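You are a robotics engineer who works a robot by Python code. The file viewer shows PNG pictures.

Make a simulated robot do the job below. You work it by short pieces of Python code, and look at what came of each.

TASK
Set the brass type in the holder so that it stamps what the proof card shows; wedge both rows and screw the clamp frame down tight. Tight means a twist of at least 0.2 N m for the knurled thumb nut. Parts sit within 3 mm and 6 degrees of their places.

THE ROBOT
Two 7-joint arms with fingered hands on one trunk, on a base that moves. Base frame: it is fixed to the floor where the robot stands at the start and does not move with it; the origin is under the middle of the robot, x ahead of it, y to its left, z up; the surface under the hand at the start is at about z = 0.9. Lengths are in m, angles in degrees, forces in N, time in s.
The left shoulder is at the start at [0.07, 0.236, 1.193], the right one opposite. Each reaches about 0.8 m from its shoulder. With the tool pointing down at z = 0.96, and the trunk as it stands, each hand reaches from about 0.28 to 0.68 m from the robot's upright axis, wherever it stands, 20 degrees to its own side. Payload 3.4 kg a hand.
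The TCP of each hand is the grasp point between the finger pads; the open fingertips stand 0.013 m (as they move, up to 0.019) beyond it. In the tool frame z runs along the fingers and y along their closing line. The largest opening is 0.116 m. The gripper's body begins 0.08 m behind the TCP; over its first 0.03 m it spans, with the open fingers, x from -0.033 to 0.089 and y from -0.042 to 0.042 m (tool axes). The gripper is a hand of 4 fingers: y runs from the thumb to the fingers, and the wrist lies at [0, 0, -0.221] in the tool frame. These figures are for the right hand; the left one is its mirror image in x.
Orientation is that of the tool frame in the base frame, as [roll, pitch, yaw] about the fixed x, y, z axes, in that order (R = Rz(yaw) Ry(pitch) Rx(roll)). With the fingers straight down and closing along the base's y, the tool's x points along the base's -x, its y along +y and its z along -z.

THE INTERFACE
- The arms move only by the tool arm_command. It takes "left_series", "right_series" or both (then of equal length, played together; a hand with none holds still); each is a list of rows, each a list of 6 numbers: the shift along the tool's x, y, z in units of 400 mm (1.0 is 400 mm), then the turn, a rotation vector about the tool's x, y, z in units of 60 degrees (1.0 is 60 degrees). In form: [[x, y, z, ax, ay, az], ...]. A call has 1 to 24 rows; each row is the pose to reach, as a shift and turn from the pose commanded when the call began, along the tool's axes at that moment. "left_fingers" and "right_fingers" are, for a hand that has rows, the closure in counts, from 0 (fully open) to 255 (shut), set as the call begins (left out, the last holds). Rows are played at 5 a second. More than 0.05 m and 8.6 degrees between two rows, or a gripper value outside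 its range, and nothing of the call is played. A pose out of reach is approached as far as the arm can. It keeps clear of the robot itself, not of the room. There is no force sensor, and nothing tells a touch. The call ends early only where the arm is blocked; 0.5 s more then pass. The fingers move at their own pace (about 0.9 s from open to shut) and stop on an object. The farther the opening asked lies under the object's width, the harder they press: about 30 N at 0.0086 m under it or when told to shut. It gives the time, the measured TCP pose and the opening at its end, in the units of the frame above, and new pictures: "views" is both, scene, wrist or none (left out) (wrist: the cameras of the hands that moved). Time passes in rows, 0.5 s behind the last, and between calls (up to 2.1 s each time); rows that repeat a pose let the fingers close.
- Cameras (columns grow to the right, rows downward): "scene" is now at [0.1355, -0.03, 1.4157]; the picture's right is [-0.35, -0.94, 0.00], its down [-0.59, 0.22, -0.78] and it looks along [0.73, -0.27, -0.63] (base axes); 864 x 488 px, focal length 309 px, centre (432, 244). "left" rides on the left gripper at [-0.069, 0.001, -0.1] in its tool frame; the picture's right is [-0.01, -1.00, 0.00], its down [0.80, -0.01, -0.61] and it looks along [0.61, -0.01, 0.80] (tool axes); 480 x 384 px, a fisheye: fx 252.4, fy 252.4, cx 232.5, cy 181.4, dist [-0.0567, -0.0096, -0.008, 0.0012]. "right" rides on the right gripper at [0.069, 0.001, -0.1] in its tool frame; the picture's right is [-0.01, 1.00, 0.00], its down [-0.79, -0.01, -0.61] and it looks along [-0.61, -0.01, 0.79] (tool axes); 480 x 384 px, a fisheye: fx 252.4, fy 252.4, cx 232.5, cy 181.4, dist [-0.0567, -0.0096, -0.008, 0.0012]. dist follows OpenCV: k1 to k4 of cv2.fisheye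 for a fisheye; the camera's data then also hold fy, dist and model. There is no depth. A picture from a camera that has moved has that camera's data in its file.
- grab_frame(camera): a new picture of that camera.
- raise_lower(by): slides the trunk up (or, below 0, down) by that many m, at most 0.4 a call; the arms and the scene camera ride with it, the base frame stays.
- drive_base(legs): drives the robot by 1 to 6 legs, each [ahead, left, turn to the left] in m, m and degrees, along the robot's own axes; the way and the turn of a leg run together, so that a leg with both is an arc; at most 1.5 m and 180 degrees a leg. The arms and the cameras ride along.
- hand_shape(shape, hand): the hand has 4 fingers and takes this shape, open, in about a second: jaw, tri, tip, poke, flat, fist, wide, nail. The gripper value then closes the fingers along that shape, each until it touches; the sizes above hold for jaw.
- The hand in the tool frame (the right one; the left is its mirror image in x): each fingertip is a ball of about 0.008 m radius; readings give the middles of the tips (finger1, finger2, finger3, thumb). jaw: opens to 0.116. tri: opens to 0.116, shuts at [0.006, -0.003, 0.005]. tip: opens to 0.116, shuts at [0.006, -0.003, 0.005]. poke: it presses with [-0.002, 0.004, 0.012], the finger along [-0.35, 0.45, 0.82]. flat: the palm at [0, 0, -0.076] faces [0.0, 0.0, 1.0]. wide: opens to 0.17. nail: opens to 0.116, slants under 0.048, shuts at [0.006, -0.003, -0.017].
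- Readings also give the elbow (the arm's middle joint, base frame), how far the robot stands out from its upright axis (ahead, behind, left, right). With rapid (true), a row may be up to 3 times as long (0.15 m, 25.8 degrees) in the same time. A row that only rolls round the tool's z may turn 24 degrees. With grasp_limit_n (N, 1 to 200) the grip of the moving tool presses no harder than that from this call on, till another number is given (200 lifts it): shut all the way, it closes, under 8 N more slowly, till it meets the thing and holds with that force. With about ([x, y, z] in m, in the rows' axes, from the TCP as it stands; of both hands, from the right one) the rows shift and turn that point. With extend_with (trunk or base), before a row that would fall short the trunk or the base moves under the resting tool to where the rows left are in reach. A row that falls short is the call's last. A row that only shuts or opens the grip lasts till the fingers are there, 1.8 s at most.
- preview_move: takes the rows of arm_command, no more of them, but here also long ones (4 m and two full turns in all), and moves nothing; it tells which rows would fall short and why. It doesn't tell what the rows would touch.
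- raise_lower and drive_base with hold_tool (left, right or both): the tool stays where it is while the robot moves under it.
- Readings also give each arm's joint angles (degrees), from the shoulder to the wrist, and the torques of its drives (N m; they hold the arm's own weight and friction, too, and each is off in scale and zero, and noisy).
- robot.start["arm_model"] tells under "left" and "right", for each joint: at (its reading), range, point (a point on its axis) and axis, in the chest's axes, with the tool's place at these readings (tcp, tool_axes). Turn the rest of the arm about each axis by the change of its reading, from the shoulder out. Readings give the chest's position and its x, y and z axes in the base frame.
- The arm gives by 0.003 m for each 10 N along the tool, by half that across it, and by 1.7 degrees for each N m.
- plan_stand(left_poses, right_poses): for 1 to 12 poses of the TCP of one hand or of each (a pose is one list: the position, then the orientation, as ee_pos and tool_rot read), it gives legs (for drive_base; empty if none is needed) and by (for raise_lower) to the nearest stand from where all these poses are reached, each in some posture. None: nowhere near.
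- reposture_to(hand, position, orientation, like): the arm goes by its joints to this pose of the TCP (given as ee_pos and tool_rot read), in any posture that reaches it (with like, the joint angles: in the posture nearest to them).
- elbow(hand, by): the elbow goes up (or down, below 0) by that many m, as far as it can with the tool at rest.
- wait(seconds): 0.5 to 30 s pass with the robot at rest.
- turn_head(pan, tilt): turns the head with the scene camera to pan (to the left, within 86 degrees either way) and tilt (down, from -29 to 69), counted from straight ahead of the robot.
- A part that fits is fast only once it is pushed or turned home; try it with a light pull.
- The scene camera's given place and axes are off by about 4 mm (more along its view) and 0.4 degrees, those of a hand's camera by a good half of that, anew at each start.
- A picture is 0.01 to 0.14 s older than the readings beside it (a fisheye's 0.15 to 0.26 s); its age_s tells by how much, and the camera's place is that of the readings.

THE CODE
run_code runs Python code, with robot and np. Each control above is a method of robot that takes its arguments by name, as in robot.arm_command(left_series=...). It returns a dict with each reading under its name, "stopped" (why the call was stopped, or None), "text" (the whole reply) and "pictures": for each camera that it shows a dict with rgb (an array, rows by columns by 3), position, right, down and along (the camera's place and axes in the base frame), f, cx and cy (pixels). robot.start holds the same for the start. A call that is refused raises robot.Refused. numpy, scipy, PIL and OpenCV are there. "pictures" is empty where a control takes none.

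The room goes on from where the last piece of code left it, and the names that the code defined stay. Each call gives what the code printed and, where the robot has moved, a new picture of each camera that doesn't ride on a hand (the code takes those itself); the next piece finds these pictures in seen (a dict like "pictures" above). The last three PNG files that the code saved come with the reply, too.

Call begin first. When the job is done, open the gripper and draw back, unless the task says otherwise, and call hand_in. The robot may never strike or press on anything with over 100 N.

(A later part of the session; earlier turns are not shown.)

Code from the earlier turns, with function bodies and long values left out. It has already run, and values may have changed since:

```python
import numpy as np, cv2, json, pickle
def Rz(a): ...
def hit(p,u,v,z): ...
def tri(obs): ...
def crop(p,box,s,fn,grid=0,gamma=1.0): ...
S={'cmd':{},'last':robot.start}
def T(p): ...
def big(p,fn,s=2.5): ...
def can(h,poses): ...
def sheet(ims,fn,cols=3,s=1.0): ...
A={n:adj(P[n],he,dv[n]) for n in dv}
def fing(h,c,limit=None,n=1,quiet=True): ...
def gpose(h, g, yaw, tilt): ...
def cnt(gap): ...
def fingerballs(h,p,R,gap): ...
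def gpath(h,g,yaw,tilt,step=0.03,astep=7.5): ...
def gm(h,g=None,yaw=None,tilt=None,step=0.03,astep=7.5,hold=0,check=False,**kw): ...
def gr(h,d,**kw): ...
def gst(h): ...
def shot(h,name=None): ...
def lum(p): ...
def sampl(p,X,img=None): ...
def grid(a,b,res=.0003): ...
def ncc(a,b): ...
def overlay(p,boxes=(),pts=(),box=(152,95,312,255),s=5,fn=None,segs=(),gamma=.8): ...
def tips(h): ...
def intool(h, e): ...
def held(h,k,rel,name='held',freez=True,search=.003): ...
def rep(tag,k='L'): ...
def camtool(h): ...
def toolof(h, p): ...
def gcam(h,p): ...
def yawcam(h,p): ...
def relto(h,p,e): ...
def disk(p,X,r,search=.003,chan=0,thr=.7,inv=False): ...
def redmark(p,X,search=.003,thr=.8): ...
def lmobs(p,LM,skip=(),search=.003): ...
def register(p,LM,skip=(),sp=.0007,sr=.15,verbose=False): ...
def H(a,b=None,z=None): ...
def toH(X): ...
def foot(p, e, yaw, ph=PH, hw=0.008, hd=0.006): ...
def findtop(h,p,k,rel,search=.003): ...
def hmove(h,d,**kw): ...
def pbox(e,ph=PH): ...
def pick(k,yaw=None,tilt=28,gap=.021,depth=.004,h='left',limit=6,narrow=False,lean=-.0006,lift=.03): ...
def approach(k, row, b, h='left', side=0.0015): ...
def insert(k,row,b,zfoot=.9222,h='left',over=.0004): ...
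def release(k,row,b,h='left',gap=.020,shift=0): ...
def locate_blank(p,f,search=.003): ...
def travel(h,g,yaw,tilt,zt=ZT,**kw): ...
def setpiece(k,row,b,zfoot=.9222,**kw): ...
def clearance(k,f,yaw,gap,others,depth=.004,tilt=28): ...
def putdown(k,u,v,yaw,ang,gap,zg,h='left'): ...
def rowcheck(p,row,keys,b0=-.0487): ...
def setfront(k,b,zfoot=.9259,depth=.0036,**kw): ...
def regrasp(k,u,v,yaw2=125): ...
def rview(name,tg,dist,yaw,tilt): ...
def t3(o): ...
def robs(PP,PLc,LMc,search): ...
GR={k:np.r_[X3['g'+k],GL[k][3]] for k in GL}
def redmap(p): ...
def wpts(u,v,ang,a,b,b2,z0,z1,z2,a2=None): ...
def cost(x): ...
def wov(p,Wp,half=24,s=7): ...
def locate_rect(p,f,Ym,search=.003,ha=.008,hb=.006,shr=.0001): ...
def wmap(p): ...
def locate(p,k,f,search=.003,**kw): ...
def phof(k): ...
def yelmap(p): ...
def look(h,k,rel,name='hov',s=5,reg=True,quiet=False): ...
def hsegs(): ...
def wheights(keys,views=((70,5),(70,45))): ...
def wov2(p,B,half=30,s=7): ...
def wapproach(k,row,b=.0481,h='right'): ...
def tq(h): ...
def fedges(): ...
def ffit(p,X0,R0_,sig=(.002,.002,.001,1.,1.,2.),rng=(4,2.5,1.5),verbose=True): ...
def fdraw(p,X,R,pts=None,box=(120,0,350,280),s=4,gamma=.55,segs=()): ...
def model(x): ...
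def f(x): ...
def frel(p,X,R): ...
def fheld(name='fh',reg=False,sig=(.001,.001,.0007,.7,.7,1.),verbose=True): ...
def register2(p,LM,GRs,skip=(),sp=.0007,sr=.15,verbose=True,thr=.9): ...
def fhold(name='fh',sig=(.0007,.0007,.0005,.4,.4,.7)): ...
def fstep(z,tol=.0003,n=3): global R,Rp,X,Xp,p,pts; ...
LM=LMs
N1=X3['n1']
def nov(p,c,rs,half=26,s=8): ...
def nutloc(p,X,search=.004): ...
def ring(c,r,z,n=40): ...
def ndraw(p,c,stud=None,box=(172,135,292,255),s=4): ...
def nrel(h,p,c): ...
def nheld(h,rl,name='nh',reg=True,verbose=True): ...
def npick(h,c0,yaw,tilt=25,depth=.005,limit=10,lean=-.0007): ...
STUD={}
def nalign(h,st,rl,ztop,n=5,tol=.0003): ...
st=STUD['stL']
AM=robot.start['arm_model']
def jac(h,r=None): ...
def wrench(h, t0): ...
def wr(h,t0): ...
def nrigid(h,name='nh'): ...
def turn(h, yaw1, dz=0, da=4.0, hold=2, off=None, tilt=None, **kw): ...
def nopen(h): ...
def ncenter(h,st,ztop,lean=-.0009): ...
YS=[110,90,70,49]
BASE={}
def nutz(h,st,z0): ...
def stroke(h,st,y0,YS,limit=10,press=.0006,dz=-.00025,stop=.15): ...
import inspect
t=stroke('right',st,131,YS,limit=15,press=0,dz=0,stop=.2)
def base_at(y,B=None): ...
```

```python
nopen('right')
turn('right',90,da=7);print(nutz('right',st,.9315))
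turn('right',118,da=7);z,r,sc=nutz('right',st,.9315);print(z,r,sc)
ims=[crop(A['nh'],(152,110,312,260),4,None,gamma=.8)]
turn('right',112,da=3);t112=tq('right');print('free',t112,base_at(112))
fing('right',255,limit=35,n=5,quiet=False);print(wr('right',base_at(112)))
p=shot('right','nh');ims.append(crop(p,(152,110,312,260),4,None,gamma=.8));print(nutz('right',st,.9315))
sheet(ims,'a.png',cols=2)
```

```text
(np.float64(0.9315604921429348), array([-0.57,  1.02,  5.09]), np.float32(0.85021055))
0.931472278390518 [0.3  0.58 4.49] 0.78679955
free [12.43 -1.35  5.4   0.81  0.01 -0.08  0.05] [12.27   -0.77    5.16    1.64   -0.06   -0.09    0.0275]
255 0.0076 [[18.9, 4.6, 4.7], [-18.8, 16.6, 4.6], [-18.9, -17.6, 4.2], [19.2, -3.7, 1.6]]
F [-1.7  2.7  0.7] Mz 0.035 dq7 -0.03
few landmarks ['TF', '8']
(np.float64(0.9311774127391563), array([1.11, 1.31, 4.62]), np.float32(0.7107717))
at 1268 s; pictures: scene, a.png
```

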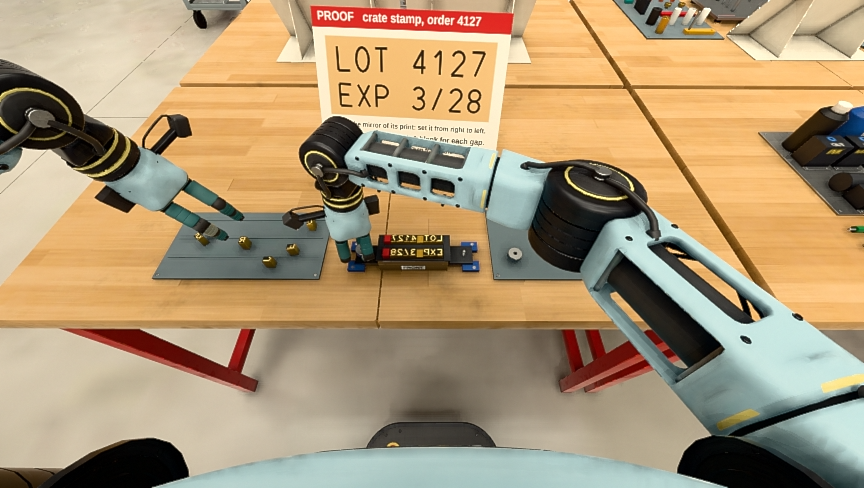

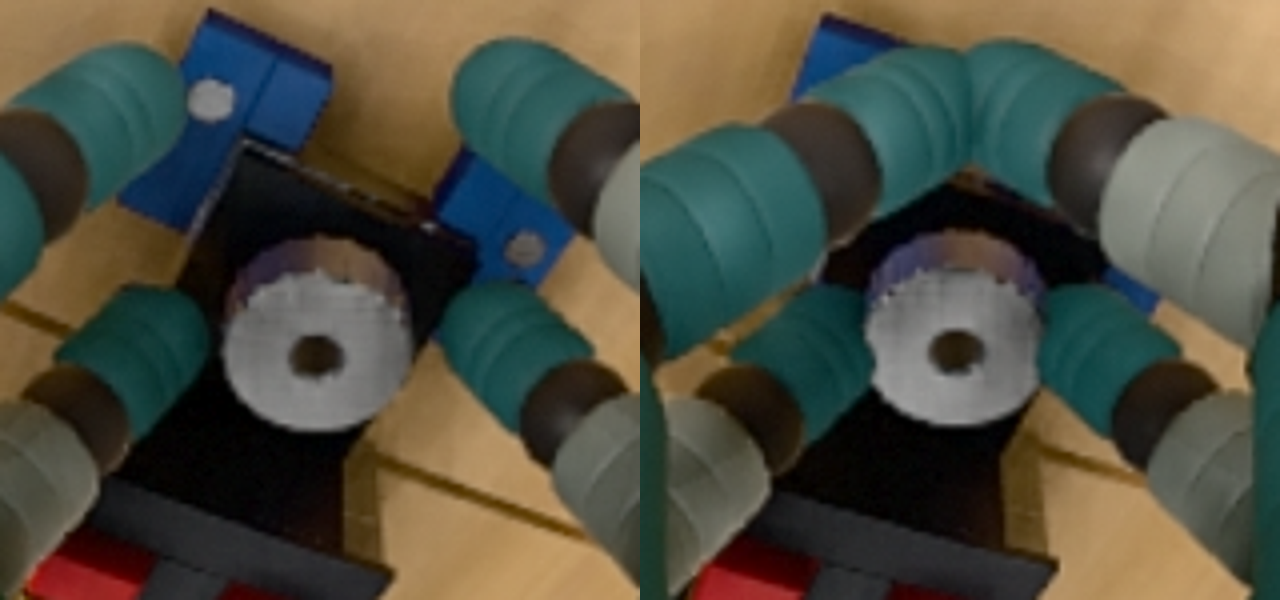

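```python
prevm=0
for y in range(108,70,-4):
    turn('right',y);w=wrench('right',base_at(y));print(y,wr('right',base_at(y)),np.round(S['last']['right_joint angles'][6],1),[t[1] for t in (np.array(S['last']['right_fingertips'])*1e3).round(1).tolist()])
    if w[5]<-.34 or w[5]>prevm+.09: break
    prevm=w[5]
p=shot('right','nh');ims=ims[1:]+[crop(p,(152,110,312,260),4,None,gamma=.8)];sheet(ims,'a.png',cols=2)
```

```text
108 F [-1.6  2.2  0. ] Mz -0.009 dq7 0.02 -126.6 [4.6, 16.6, -17.6, -3.7]
104 F [-0.5  1.   1. ] Mz -0.139 dq7 0.14 -123.0 [4.6, 16.6, -17.6, -3.7]
100 F [-0.2  1.  -0.2] Mz -0.196 dq7 0.19 -118.5 [4.6, 16.6, -17.6, -3.7]
96 F [ 0.3 -0.1 -0. ] Mz -0.262 dq7 0.25 -114.6 [4.6, 16.6, -17.6, -3.7]
92 F [0.7 0.1 0.3] Mz -0.277 dq7 0.26 -110.6 [4.6, 16.6, -17.6, -3.7]
88 F [0.2 0.4 0.3] Mz -0.279 dq7 0.27 -106.6 [4.6, 16.6, -17.6, -3.7]
84 F [0.1 0.5 0.8] Mz -0.286 dq7 0.28 -102.6 [4.6, 16.6, -17.6, -3.7]
80 F [0.3 0.4 1.4] Mz -0.298 dq7 0.29 -98.2 [4.6, 16.6, -17.6, -3.7]
76 F [0.6 0.8 1.9] Mz -0.320 dq7 0.31 -94.5 [4.6, 16.6, -17.6, -3.7]
72 F [0.7 1.  2.2] Mz -0.331 dq7 0.32 -90.6 [4.6, 16.6, -17.6, -3.7]
at 1277 s; pictures: scene, a.png
```

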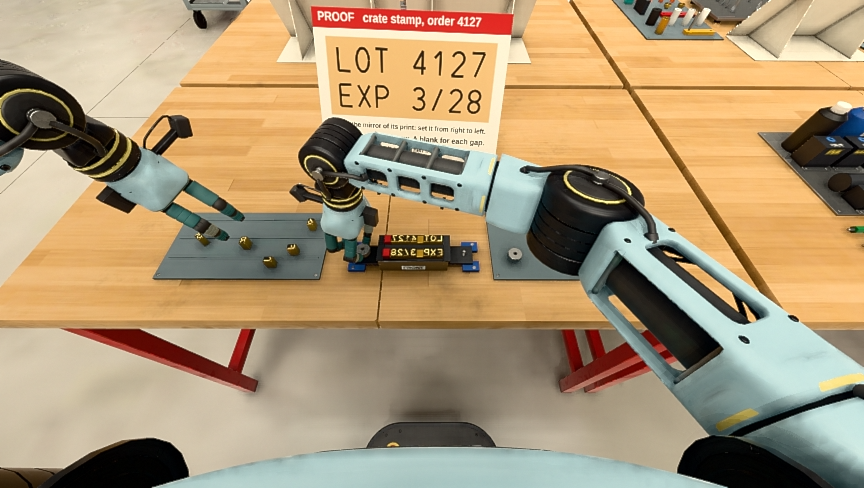

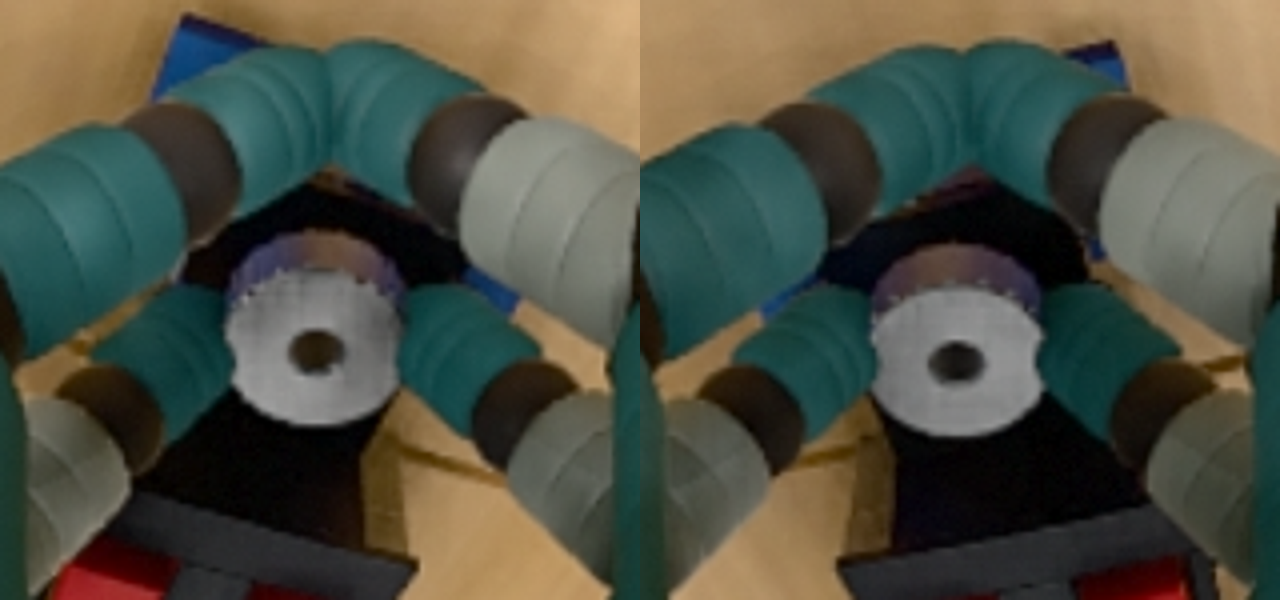

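```python
nopen('right');print(wr('right',base_at(72)))
gr('right',[0,0,.012],step=.004,quiet=True);gr('right',[0,0,.05],step=.015,hold=1,quiet=True)
print(S['g']['right'])
print(AM['right']['range'],AM['left']['range'])
N1=np.array(N1);print(N1,STUD)
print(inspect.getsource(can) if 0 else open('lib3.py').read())
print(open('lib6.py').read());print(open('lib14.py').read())
big(shot('right','nh'),'a.png',2.5)
```

```text
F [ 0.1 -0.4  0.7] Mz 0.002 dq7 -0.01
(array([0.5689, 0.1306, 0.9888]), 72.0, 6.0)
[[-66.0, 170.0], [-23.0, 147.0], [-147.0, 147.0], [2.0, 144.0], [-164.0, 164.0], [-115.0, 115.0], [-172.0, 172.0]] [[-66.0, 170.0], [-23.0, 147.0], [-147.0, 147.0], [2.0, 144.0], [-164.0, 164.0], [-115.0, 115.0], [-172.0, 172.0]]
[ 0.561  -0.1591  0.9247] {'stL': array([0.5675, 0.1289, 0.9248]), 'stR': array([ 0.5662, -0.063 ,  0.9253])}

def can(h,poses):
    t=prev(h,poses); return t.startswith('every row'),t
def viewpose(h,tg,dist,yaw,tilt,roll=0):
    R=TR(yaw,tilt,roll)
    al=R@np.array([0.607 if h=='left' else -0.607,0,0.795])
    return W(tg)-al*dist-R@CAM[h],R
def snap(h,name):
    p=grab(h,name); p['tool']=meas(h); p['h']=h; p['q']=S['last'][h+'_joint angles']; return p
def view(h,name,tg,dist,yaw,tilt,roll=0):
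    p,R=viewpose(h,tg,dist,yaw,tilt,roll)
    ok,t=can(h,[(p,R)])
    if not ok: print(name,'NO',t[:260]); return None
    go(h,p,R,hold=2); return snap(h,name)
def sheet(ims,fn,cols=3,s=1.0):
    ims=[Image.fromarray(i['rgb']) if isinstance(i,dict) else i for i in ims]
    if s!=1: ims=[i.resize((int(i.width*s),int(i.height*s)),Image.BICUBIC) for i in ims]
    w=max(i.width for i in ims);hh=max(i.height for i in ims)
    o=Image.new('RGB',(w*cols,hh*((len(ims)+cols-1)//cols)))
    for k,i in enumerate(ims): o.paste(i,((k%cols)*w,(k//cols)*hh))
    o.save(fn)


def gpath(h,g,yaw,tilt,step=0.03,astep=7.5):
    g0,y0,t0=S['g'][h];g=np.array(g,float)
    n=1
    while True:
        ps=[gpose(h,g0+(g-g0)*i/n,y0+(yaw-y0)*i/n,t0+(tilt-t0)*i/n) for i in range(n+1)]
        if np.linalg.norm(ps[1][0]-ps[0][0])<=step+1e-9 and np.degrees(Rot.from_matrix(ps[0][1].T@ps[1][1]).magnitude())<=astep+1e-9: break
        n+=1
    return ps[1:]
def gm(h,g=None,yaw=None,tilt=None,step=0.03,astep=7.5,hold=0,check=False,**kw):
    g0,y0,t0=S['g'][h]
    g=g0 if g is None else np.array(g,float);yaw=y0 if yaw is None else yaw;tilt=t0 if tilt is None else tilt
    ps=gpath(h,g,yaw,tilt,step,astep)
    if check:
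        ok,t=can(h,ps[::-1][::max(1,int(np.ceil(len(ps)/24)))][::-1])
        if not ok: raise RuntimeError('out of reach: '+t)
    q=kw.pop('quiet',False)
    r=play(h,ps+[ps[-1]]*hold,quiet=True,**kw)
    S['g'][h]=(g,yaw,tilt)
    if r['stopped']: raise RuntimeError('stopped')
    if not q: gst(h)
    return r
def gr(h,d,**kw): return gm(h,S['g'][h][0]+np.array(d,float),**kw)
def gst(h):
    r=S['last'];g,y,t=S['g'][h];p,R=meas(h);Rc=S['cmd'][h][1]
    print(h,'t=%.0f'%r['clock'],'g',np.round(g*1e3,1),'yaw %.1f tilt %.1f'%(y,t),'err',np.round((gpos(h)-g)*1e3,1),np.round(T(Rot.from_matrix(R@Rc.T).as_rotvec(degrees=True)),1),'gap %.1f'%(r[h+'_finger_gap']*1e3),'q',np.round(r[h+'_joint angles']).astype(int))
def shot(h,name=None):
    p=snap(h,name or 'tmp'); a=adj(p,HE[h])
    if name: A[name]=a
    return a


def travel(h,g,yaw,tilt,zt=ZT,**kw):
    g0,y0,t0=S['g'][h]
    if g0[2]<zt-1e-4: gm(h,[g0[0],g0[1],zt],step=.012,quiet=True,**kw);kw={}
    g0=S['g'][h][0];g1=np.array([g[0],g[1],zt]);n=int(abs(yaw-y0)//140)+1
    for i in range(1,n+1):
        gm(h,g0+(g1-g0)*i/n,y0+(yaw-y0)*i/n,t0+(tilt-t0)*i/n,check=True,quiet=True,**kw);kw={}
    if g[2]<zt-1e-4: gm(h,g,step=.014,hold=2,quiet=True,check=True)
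at 1283 s; pictures: scene, a.png
```

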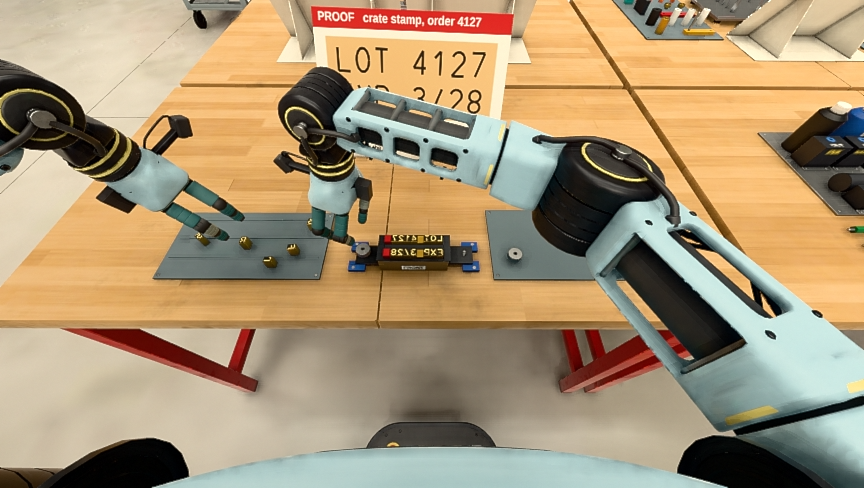

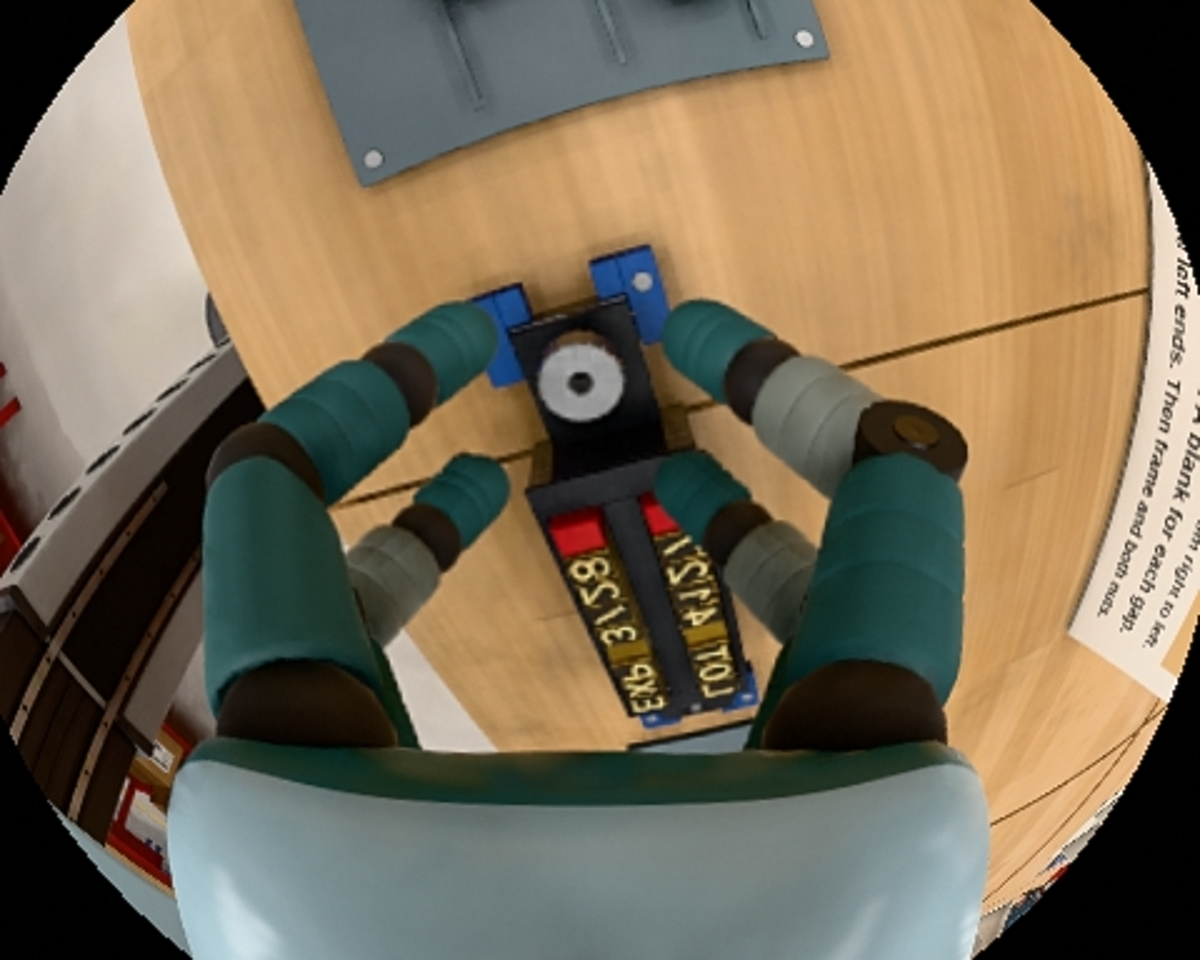

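```python
p=A['nh'];print('card corner',T(hit(p,1070/2.5,632/2.5,.9)),T(hit(p,1152/2.5,200/2.5,.9)))
sr=STUD['stR'].copy()
gm('right',[.56,0.0,1.0],30,6,check=True)
for yaw in(-49,-70,-90,-131):
    for tilt in (6,12,18,25):
        ps=[gpose('right',np.array([.56,-.03,1.0]),(30+yaw)/2,6),gpose('right',np.r_[sr[:2],.99],yaw,6),gpose('right',np.r_[sr[:2],.99],yaw,tilt),gpose('right',np.r_[sr[:2],.93],yaw,tilt)]
        ok,t=can('right',ps);print(yaw,tilt,ok,'' if ok else t[:150])
```

```text
card corner [ 0.8492 -0.1736  0.9   ] [0.8729 0.1381 0.9   ]
right t=1285 g [ 560.    0. 1000.] yaw 30.0 tilt 6.0 err [ 0.7 -1.7 -0.3] [ 0.1 -0.3  0.5] gap 31.8 q [  81   17  -78   96 -102   95  -44]
-49 6 True 
-49 12 True 
-49 18 True 
-49 25 True 
-70 6 True 
-70 12 True 
-70 18 True 
-70 25 True 
-90 6 True 
-90 12 True 
-90 18 True 
-90 25 True 
-131 6 True 
-131 12 True 
-131 18 True 
-131 25 True
at 1285 s; pictures: scene
```

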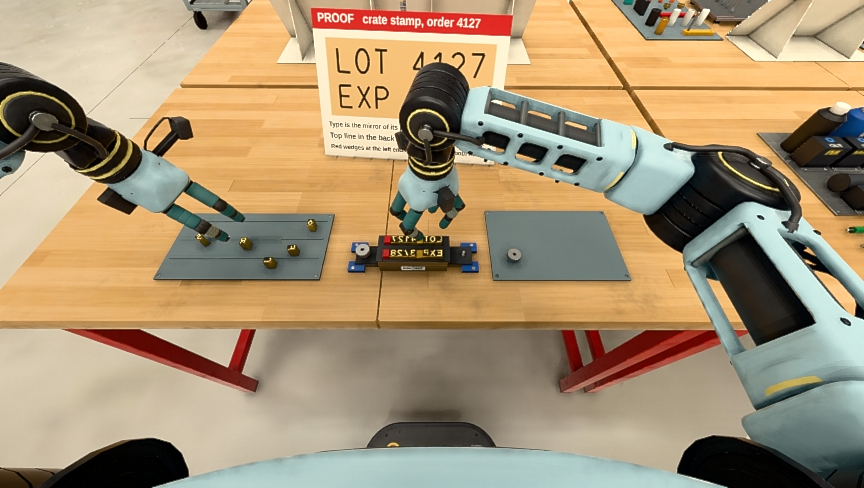

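```python
gm('right',[sr[0],sr[1],.99],-55,15,check=True)
gm('right',[sr[0],sr[1],.962],step=.014,hold=2)
obs=[];ims=[]
def studobs(p,X):
    return lmobs(p,{'stR':LM['stR']})
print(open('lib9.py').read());print(LM)
p=register2(shot('right','s1'),LM,GR,skip=('stL','stR'));A['s1']=p
big(p,'a.png',2.5)
```

```text
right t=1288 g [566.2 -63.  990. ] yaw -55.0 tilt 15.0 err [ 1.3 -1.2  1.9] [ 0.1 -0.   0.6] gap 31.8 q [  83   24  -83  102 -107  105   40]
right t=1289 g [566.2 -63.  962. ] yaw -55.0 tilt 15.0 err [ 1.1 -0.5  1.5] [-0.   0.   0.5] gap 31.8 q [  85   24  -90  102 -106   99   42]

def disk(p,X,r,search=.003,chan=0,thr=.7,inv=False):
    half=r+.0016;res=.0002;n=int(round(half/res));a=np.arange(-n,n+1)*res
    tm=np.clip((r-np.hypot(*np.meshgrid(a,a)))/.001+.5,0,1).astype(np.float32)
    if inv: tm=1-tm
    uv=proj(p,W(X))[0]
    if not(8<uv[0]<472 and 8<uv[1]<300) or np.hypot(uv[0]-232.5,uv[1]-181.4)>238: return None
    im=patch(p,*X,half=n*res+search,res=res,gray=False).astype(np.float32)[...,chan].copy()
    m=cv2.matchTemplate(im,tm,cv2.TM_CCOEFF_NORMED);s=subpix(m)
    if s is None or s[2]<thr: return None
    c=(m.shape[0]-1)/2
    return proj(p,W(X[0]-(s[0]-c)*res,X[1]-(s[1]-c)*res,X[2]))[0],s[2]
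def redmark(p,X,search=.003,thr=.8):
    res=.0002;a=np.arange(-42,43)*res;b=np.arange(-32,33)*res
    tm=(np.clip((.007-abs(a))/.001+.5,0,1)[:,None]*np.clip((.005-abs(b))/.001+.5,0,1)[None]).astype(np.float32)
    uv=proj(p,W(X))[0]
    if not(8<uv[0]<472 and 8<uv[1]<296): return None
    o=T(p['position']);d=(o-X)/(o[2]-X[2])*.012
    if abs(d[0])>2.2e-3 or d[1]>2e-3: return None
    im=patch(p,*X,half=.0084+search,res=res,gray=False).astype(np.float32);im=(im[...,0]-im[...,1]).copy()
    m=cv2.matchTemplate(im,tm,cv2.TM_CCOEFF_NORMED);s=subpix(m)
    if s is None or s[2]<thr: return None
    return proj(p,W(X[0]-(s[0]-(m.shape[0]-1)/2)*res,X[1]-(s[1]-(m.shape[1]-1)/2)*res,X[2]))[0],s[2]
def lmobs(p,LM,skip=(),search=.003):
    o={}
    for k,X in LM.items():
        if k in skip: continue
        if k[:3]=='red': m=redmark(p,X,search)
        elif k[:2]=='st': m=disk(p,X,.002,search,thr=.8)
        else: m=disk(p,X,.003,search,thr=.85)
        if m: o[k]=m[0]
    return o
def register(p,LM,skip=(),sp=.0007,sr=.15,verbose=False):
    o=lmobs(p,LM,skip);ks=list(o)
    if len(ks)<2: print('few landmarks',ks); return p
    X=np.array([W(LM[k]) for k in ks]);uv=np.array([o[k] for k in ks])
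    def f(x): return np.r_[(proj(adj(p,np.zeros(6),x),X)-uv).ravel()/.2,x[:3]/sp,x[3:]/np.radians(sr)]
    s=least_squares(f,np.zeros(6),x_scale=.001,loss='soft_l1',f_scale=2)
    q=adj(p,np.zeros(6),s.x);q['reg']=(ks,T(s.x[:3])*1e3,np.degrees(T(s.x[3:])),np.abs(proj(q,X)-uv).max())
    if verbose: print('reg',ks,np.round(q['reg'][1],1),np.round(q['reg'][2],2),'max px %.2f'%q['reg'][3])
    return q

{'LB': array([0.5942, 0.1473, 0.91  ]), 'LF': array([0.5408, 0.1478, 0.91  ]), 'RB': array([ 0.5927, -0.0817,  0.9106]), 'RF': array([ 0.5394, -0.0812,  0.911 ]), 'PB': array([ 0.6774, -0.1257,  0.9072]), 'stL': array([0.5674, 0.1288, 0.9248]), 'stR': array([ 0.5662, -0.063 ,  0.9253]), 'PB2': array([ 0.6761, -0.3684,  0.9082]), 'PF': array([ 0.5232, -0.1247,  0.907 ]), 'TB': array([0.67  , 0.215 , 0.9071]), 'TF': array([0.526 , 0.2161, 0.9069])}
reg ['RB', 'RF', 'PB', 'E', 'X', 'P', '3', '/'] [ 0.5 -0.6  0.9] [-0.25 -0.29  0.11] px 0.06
at 1289 s; pictures: scene, a.png
```

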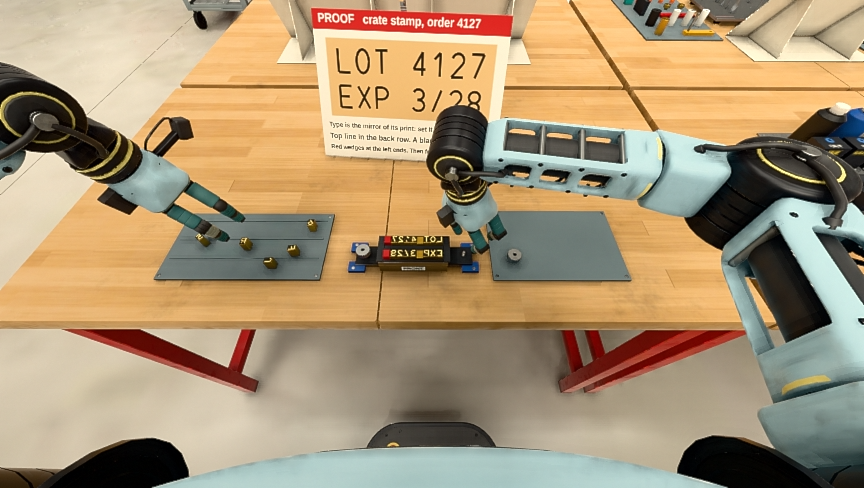

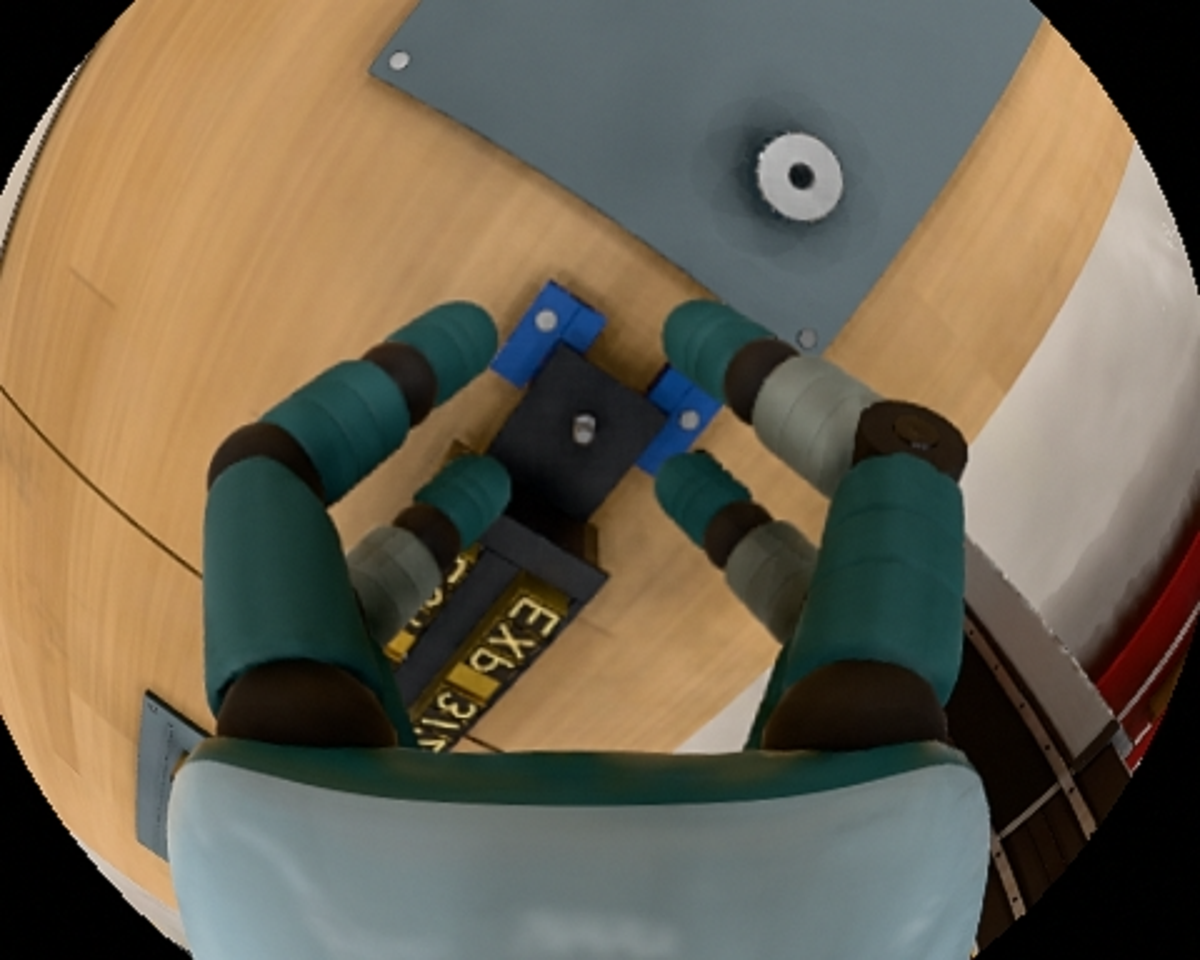

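```python
SO=[]
def studview(name):
    p=register2(shot('right',name),LM,GR,skip=('stL','stR'));A[name]=p
    m=disk(p,sr,.002,.003,thr=.7)
    if m: SO.append((p,m[0]));print('  stud',np.round((T(hit(p,*m[0],sr[2]))-sr)*1e3,2),'%.2f'%m[1])
    return crop(p,(182,140,282,220),5,None,gamma=.8)
ims=[studview('s1')]
gm('right',None,-49,6,hold=1,quiet=True);gm('right',[sr[0]-.0005,sr[1]+.0003,.936],step=.008,hold=2)
ims.append(studview('s2'))
YR=[-70,-90,-110,-131];BASEL=BASE;BR={y:[] for y in YR}
for rep in range(2):
    for y in YR:
        turn('right',y);BR[y].append(tq('right'))
        if rep==0: ims.append(studview('s%d'%-y));gst('right')
    turn('right',-49,da=7)
for y in YR: print(y,BR[y])
sheet(ims,'a.png',cols=3)
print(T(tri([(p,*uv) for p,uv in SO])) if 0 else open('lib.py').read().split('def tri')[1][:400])
```

```text
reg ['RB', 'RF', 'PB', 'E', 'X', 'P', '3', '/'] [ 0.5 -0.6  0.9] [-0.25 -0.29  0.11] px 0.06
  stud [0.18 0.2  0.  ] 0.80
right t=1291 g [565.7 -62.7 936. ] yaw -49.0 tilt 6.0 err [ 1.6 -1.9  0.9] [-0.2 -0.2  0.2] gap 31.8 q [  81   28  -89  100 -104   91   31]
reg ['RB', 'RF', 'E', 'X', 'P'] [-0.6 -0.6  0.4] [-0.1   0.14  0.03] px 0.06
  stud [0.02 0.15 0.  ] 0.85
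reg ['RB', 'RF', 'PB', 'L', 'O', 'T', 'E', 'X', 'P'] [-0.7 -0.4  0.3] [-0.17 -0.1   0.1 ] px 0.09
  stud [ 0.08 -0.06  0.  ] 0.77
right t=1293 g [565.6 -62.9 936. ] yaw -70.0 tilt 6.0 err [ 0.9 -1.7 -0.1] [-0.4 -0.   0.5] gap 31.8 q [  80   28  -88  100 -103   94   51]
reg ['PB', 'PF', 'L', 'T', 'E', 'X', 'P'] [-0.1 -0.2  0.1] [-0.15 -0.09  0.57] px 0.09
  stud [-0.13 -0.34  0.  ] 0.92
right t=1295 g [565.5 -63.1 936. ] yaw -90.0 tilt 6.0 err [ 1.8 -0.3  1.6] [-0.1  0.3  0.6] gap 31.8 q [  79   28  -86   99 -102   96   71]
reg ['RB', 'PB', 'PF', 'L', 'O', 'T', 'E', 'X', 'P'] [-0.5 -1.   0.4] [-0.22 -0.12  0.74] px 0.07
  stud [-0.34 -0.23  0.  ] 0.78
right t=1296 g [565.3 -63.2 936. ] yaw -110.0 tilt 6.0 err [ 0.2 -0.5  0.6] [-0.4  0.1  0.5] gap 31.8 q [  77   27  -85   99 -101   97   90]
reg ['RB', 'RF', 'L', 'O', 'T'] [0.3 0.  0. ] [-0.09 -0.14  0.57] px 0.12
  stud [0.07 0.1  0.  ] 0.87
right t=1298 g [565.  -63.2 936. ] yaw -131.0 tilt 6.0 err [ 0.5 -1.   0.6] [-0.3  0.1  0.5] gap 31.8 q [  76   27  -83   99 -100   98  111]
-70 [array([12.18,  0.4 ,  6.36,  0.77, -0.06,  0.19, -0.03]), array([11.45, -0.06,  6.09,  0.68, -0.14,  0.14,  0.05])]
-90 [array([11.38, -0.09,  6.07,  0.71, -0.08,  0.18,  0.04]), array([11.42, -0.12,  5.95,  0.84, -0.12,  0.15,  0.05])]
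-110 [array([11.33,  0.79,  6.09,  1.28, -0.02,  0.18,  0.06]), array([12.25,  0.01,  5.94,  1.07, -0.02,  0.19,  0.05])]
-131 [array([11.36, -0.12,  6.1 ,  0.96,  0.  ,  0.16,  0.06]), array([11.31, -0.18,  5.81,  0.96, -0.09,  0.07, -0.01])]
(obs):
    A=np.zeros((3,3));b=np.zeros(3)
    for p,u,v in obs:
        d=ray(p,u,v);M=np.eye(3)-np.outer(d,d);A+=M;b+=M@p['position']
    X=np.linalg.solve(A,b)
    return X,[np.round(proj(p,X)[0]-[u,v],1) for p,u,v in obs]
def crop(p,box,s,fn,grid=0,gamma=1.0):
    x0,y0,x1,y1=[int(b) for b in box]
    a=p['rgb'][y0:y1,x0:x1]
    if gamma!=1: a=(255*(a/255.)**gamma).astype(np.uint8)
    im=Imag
at 1310 s; pictures: scene, a.png
```

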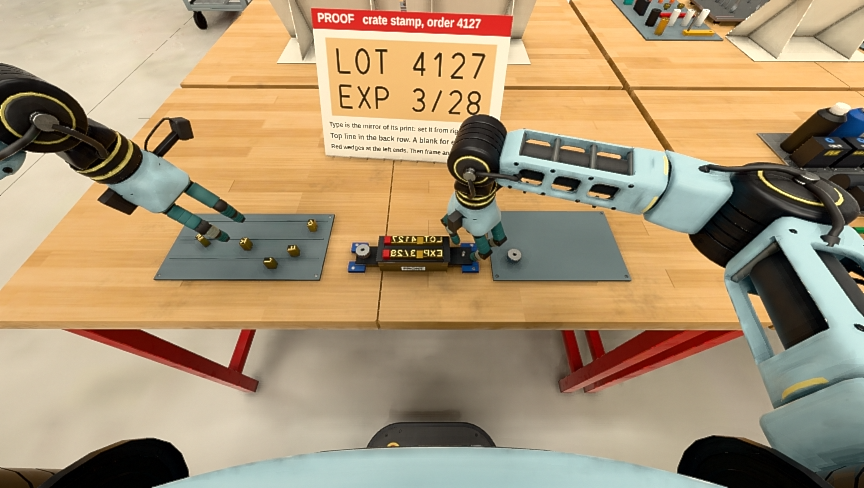

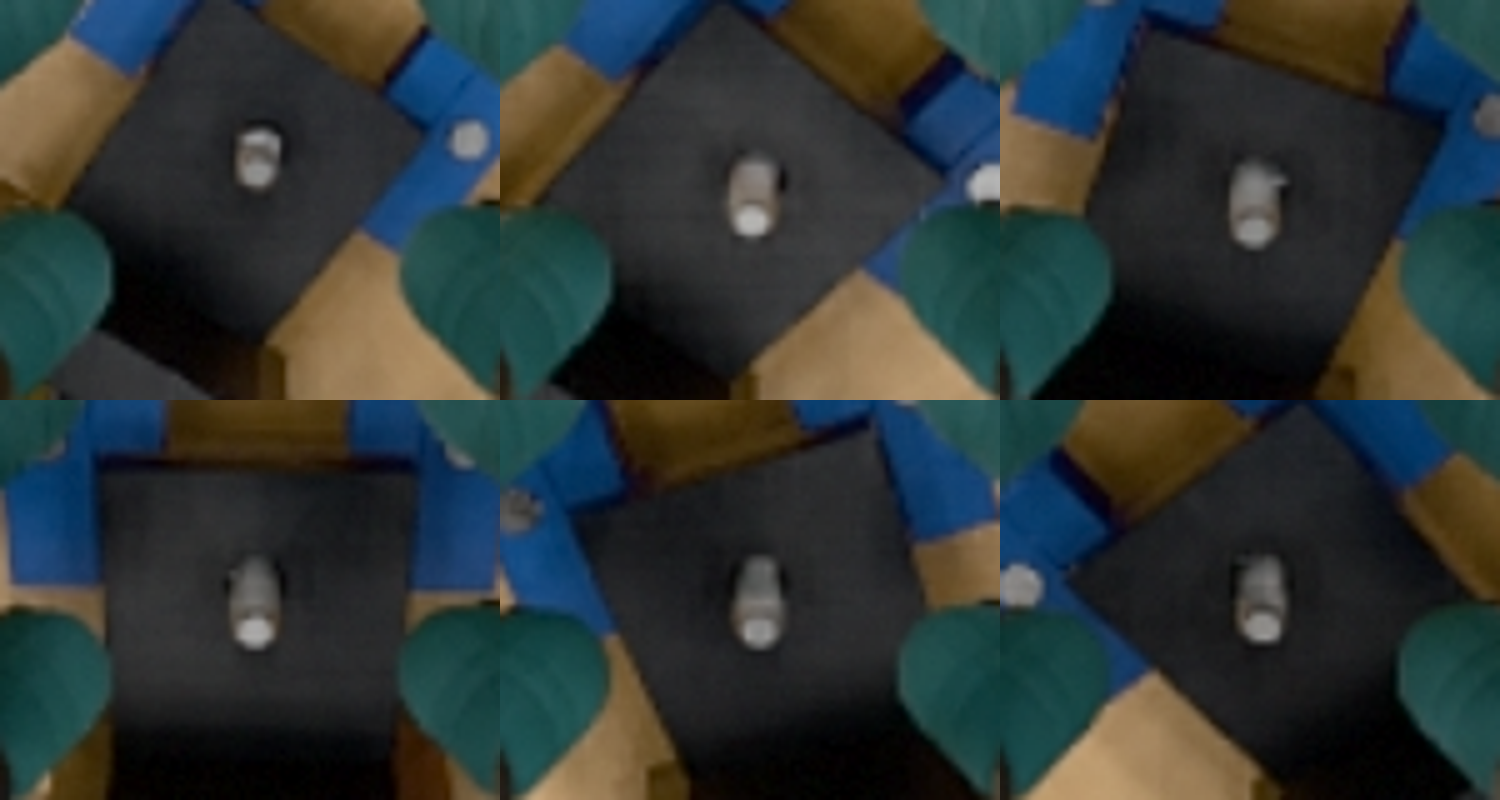

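```python
BASER={y:np.mean(BR[y],0) for y in YR}
for y in YR: BASER[y][6]=.045
rl=npick('right',N1,-49,tilt=15,depth=.005,limit=10,lean=-.0004)
gst('right');print(rl)
```

```text
hover off [0.  0.4 0. ] 0.85
  low [ 0.34 -0.09  5.  ] 0.79
  low [-0.25 -0.33  5.  ] 0.79
255 0.0047 [[18.9, 6.7, 4.0], [-18.9, 16.9, 3.6], [-18.6, -19.1, 3.3], [18.9, -3.1, 4.0]]
  shut [-0.58  0.26  5.  ] 0.65
  lifted [-0.59  0.17  5.  ] 0.46
right t=1323 g [ 560.4 -158.1  949.5] yaw -49.0 tilt 15.0 err [ 3.  -1.4  0.7] [-0.1  0.2  0.4] gap 4.7 q [  84   44  -91  114 -109   94   29]
[-0.59  0.17  5.  ]
at 1323 s; pictures: scene, a.png
```

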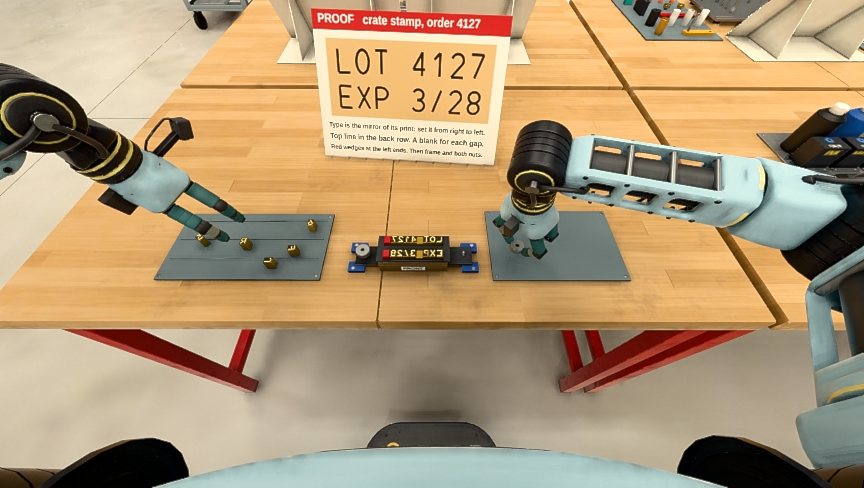

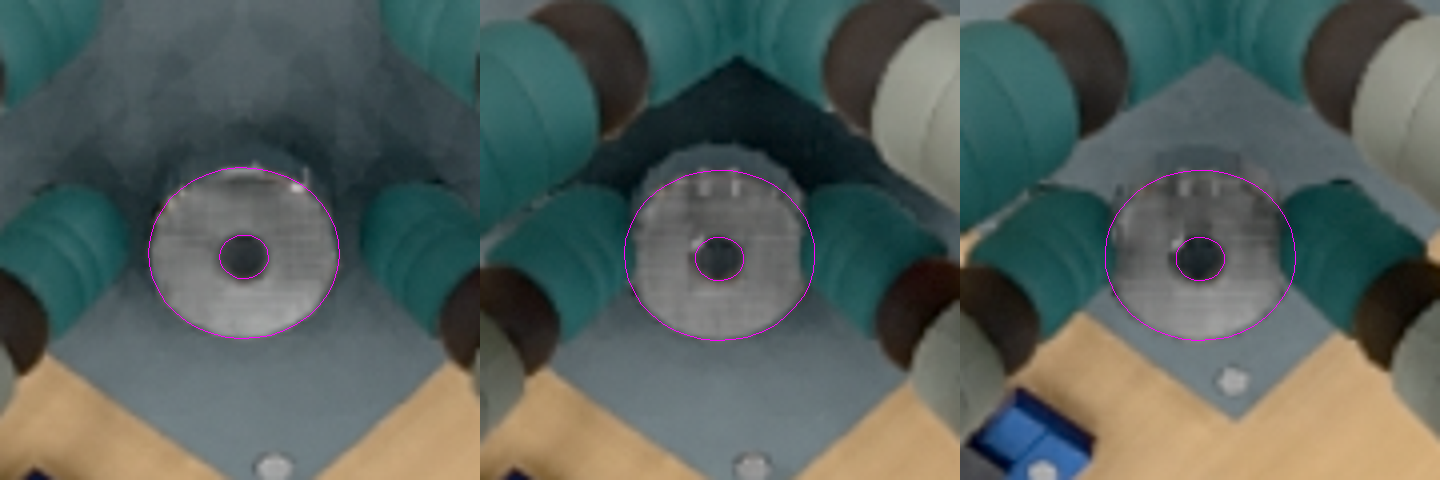

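```python
st=sr.copy();rl=np.array([-.6,.2,5.])
travel('right',np.r_[st[:2]-(Rz(-49)@rl/1e3)[:2],.948],-49,15,zt=.965)
for i in range(5):
    p,c=nrigid('right');d=np.r_[st[:2]-c[:2],.9465-c[2]]
    c2,sc=nutloc(p,c,.003)
    print('nut-stud',np.round(-d*1e3,2),'fit rel',nrel('right',p,c2),'%.2f'%sc)
    assert np.abs(d[:2]).max()<.005
    if np.abs(d[:2]).max()<.00025 and abs(d[2])<.001: break
    if i<4: gr('right',d*(1 if i==0 else .7),step=.004,hold=2,quiet=True)
sheet([ndraw(p,c,st,s=6),crop(p,(112,60,352,300),3,None,gamma=.8)],'a.png',cols=2);gst('right')
```

```text
nut-stud [ 1.36 -1.44  9.38] fit rel [-0.21  0.86  5.  ] 0.39
nut-stud [-0.8   0.14 -1.95] fit rel [-0.2   1.09  5.  ] 0.43
nut-stud [ 0.2   0.25 -1.87] fit rel [-0.33  0.75  5.  ] 0.42
nut-stud [ 0.45  0.01 -0.08] fit rel [-0.39  0.8   5.  ] 0.40
nut-stud [ 0.55 -0.    0.16] fit rel [-0.33  0.79  5.  ] 0.48
right t=1330 g [565.2 -62.4 941.4] yaw -49.0 tilt 15.0 err [ 1.9  0.4 -0.3] [-0.1  0.2  0.3] gap 4.7 q [  83   24  -91  103 -110   96   36]
at 1330 s; pictures: scene, a.png
```

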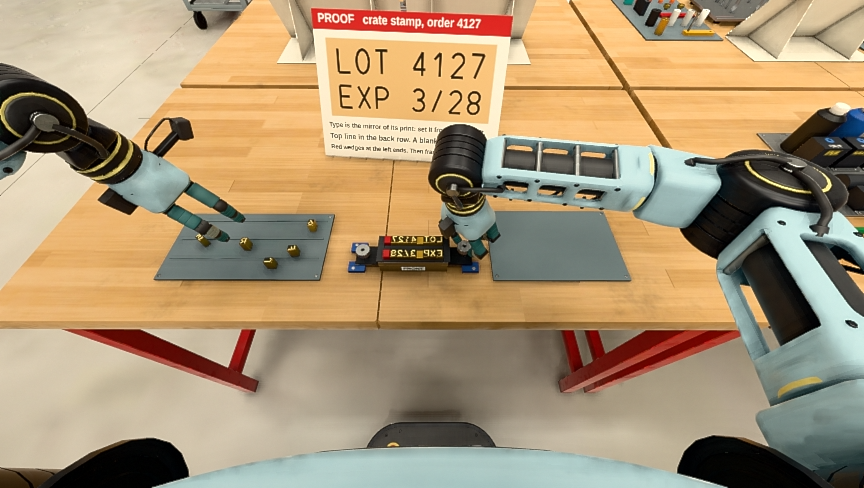

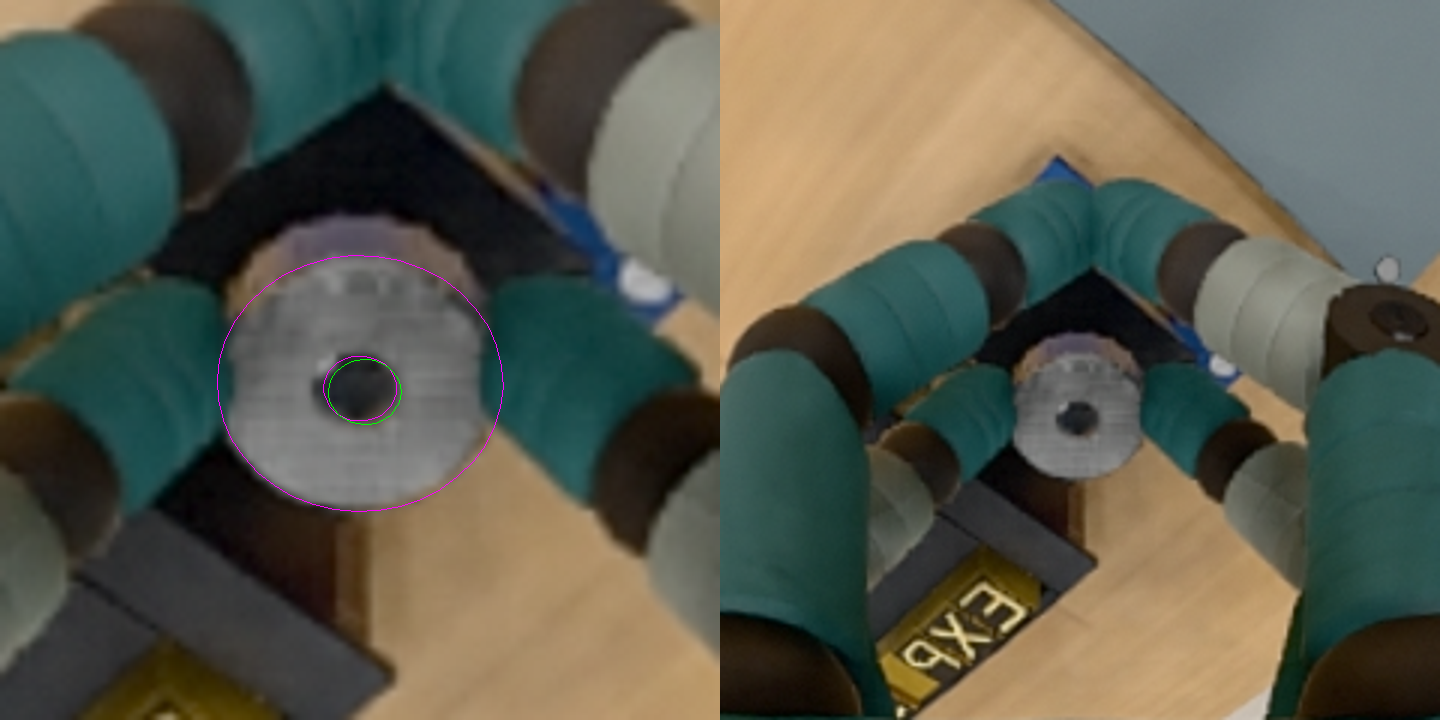

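```python
rl=np.array([-.5,.7,5.])
for i in range(4):
    p,c=nrigid('right');d=np.r_[st[:2]-c[:2],.9457-c[2]]
    print('nut-stud',np.round(-d*1e3,2))
    if np.abs(d[:2]).max()<.00025 and abs(d[2])<.001: break
    if i<3: gr('right',d*(1 if i==0 else .7),step=.004,hold=2,quiet=True)
gr('right',[0,0,-.001],hold=2,quiet=True);t0=tq('right')
for i in range(9):
    gr('right',[0,0,-.0013],hold=1,quiet=True);w=wrench('right',t0)
    p,c=nrigid('right');c2,sc=nutloc(p,c,.003)
    print('top %.1f'%(c[2]*1e3),np.round((c-st)[:2]*1e3,2),wr('right',t0),nrel('right',p,c2),'%.2f'%sc)
    if w[2]<-3.5 or c[2]<.9352: break
sheet([ndraw(p,c,st,s=6),crop(p,(112,60,352,300),3,None,gamma=.8)],'a.png',cols=2);gst('right')
```

```text
nut-stud [0.99 0.25 0.96]
nut-stud [0.04 0.33 0.18]
nut-stud [ 0.32 -0.18  0.8 ]
nut-stud [-0.97 -0.52 -0.58]
top 943.5 [-0.4  -0.37] F [ 0.4  0.2 -0.8] Mz -0.022 dq7 0.03 [-0.04  1.26  5.  ] 0.37
top 941.2 [-1.28 -0.02] F [-0.2 -0.1 -1.2] Mz 0.036 dq7 -0.04 [-0.11  1.22  5.  ] 0.42
top 941.0 [-0.63 -0.26] F [-0.1 -0.1 -0.7] Mz -0.017 dq7 0.02 [-0.18  1.16  5.  ] 0.39
top 938.6 [-0.65  0.13] F [-0.2 -0.1 -0.7] Mz -0.019 dq7 0.02 [-0.29  0.61  5.  ] 0.46
top 937.6 [-0.3  -0.26] F [-0.9 -0.2  1.1] Mz -0.009 dq7 0.00 [0.35 1.26 5.  ] 0.34
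top 937.1 [-0.05 -0.43] F [-0.4  0.2 -1.4] Mz 0.058 dq7 -0.06 [-0.03  0.71  5.  ] 0.40
top 936.1 [-0.25 -0.05] F [-0.1  0.5 -4.1] Mz 0.046 dq7 -0.04 [-0.61  0.99  5.  ] 0.52
right t=1337 g [563.9 -62.8 929.6] yaw -49.0 tilt 15.0 err [2.  0.5 1.5] [-0.1  0.1  0.6] gap 4.5 q [  82   25  -92  102 -111   95   36]
at 1337 s; pictures: scene, a.png
```

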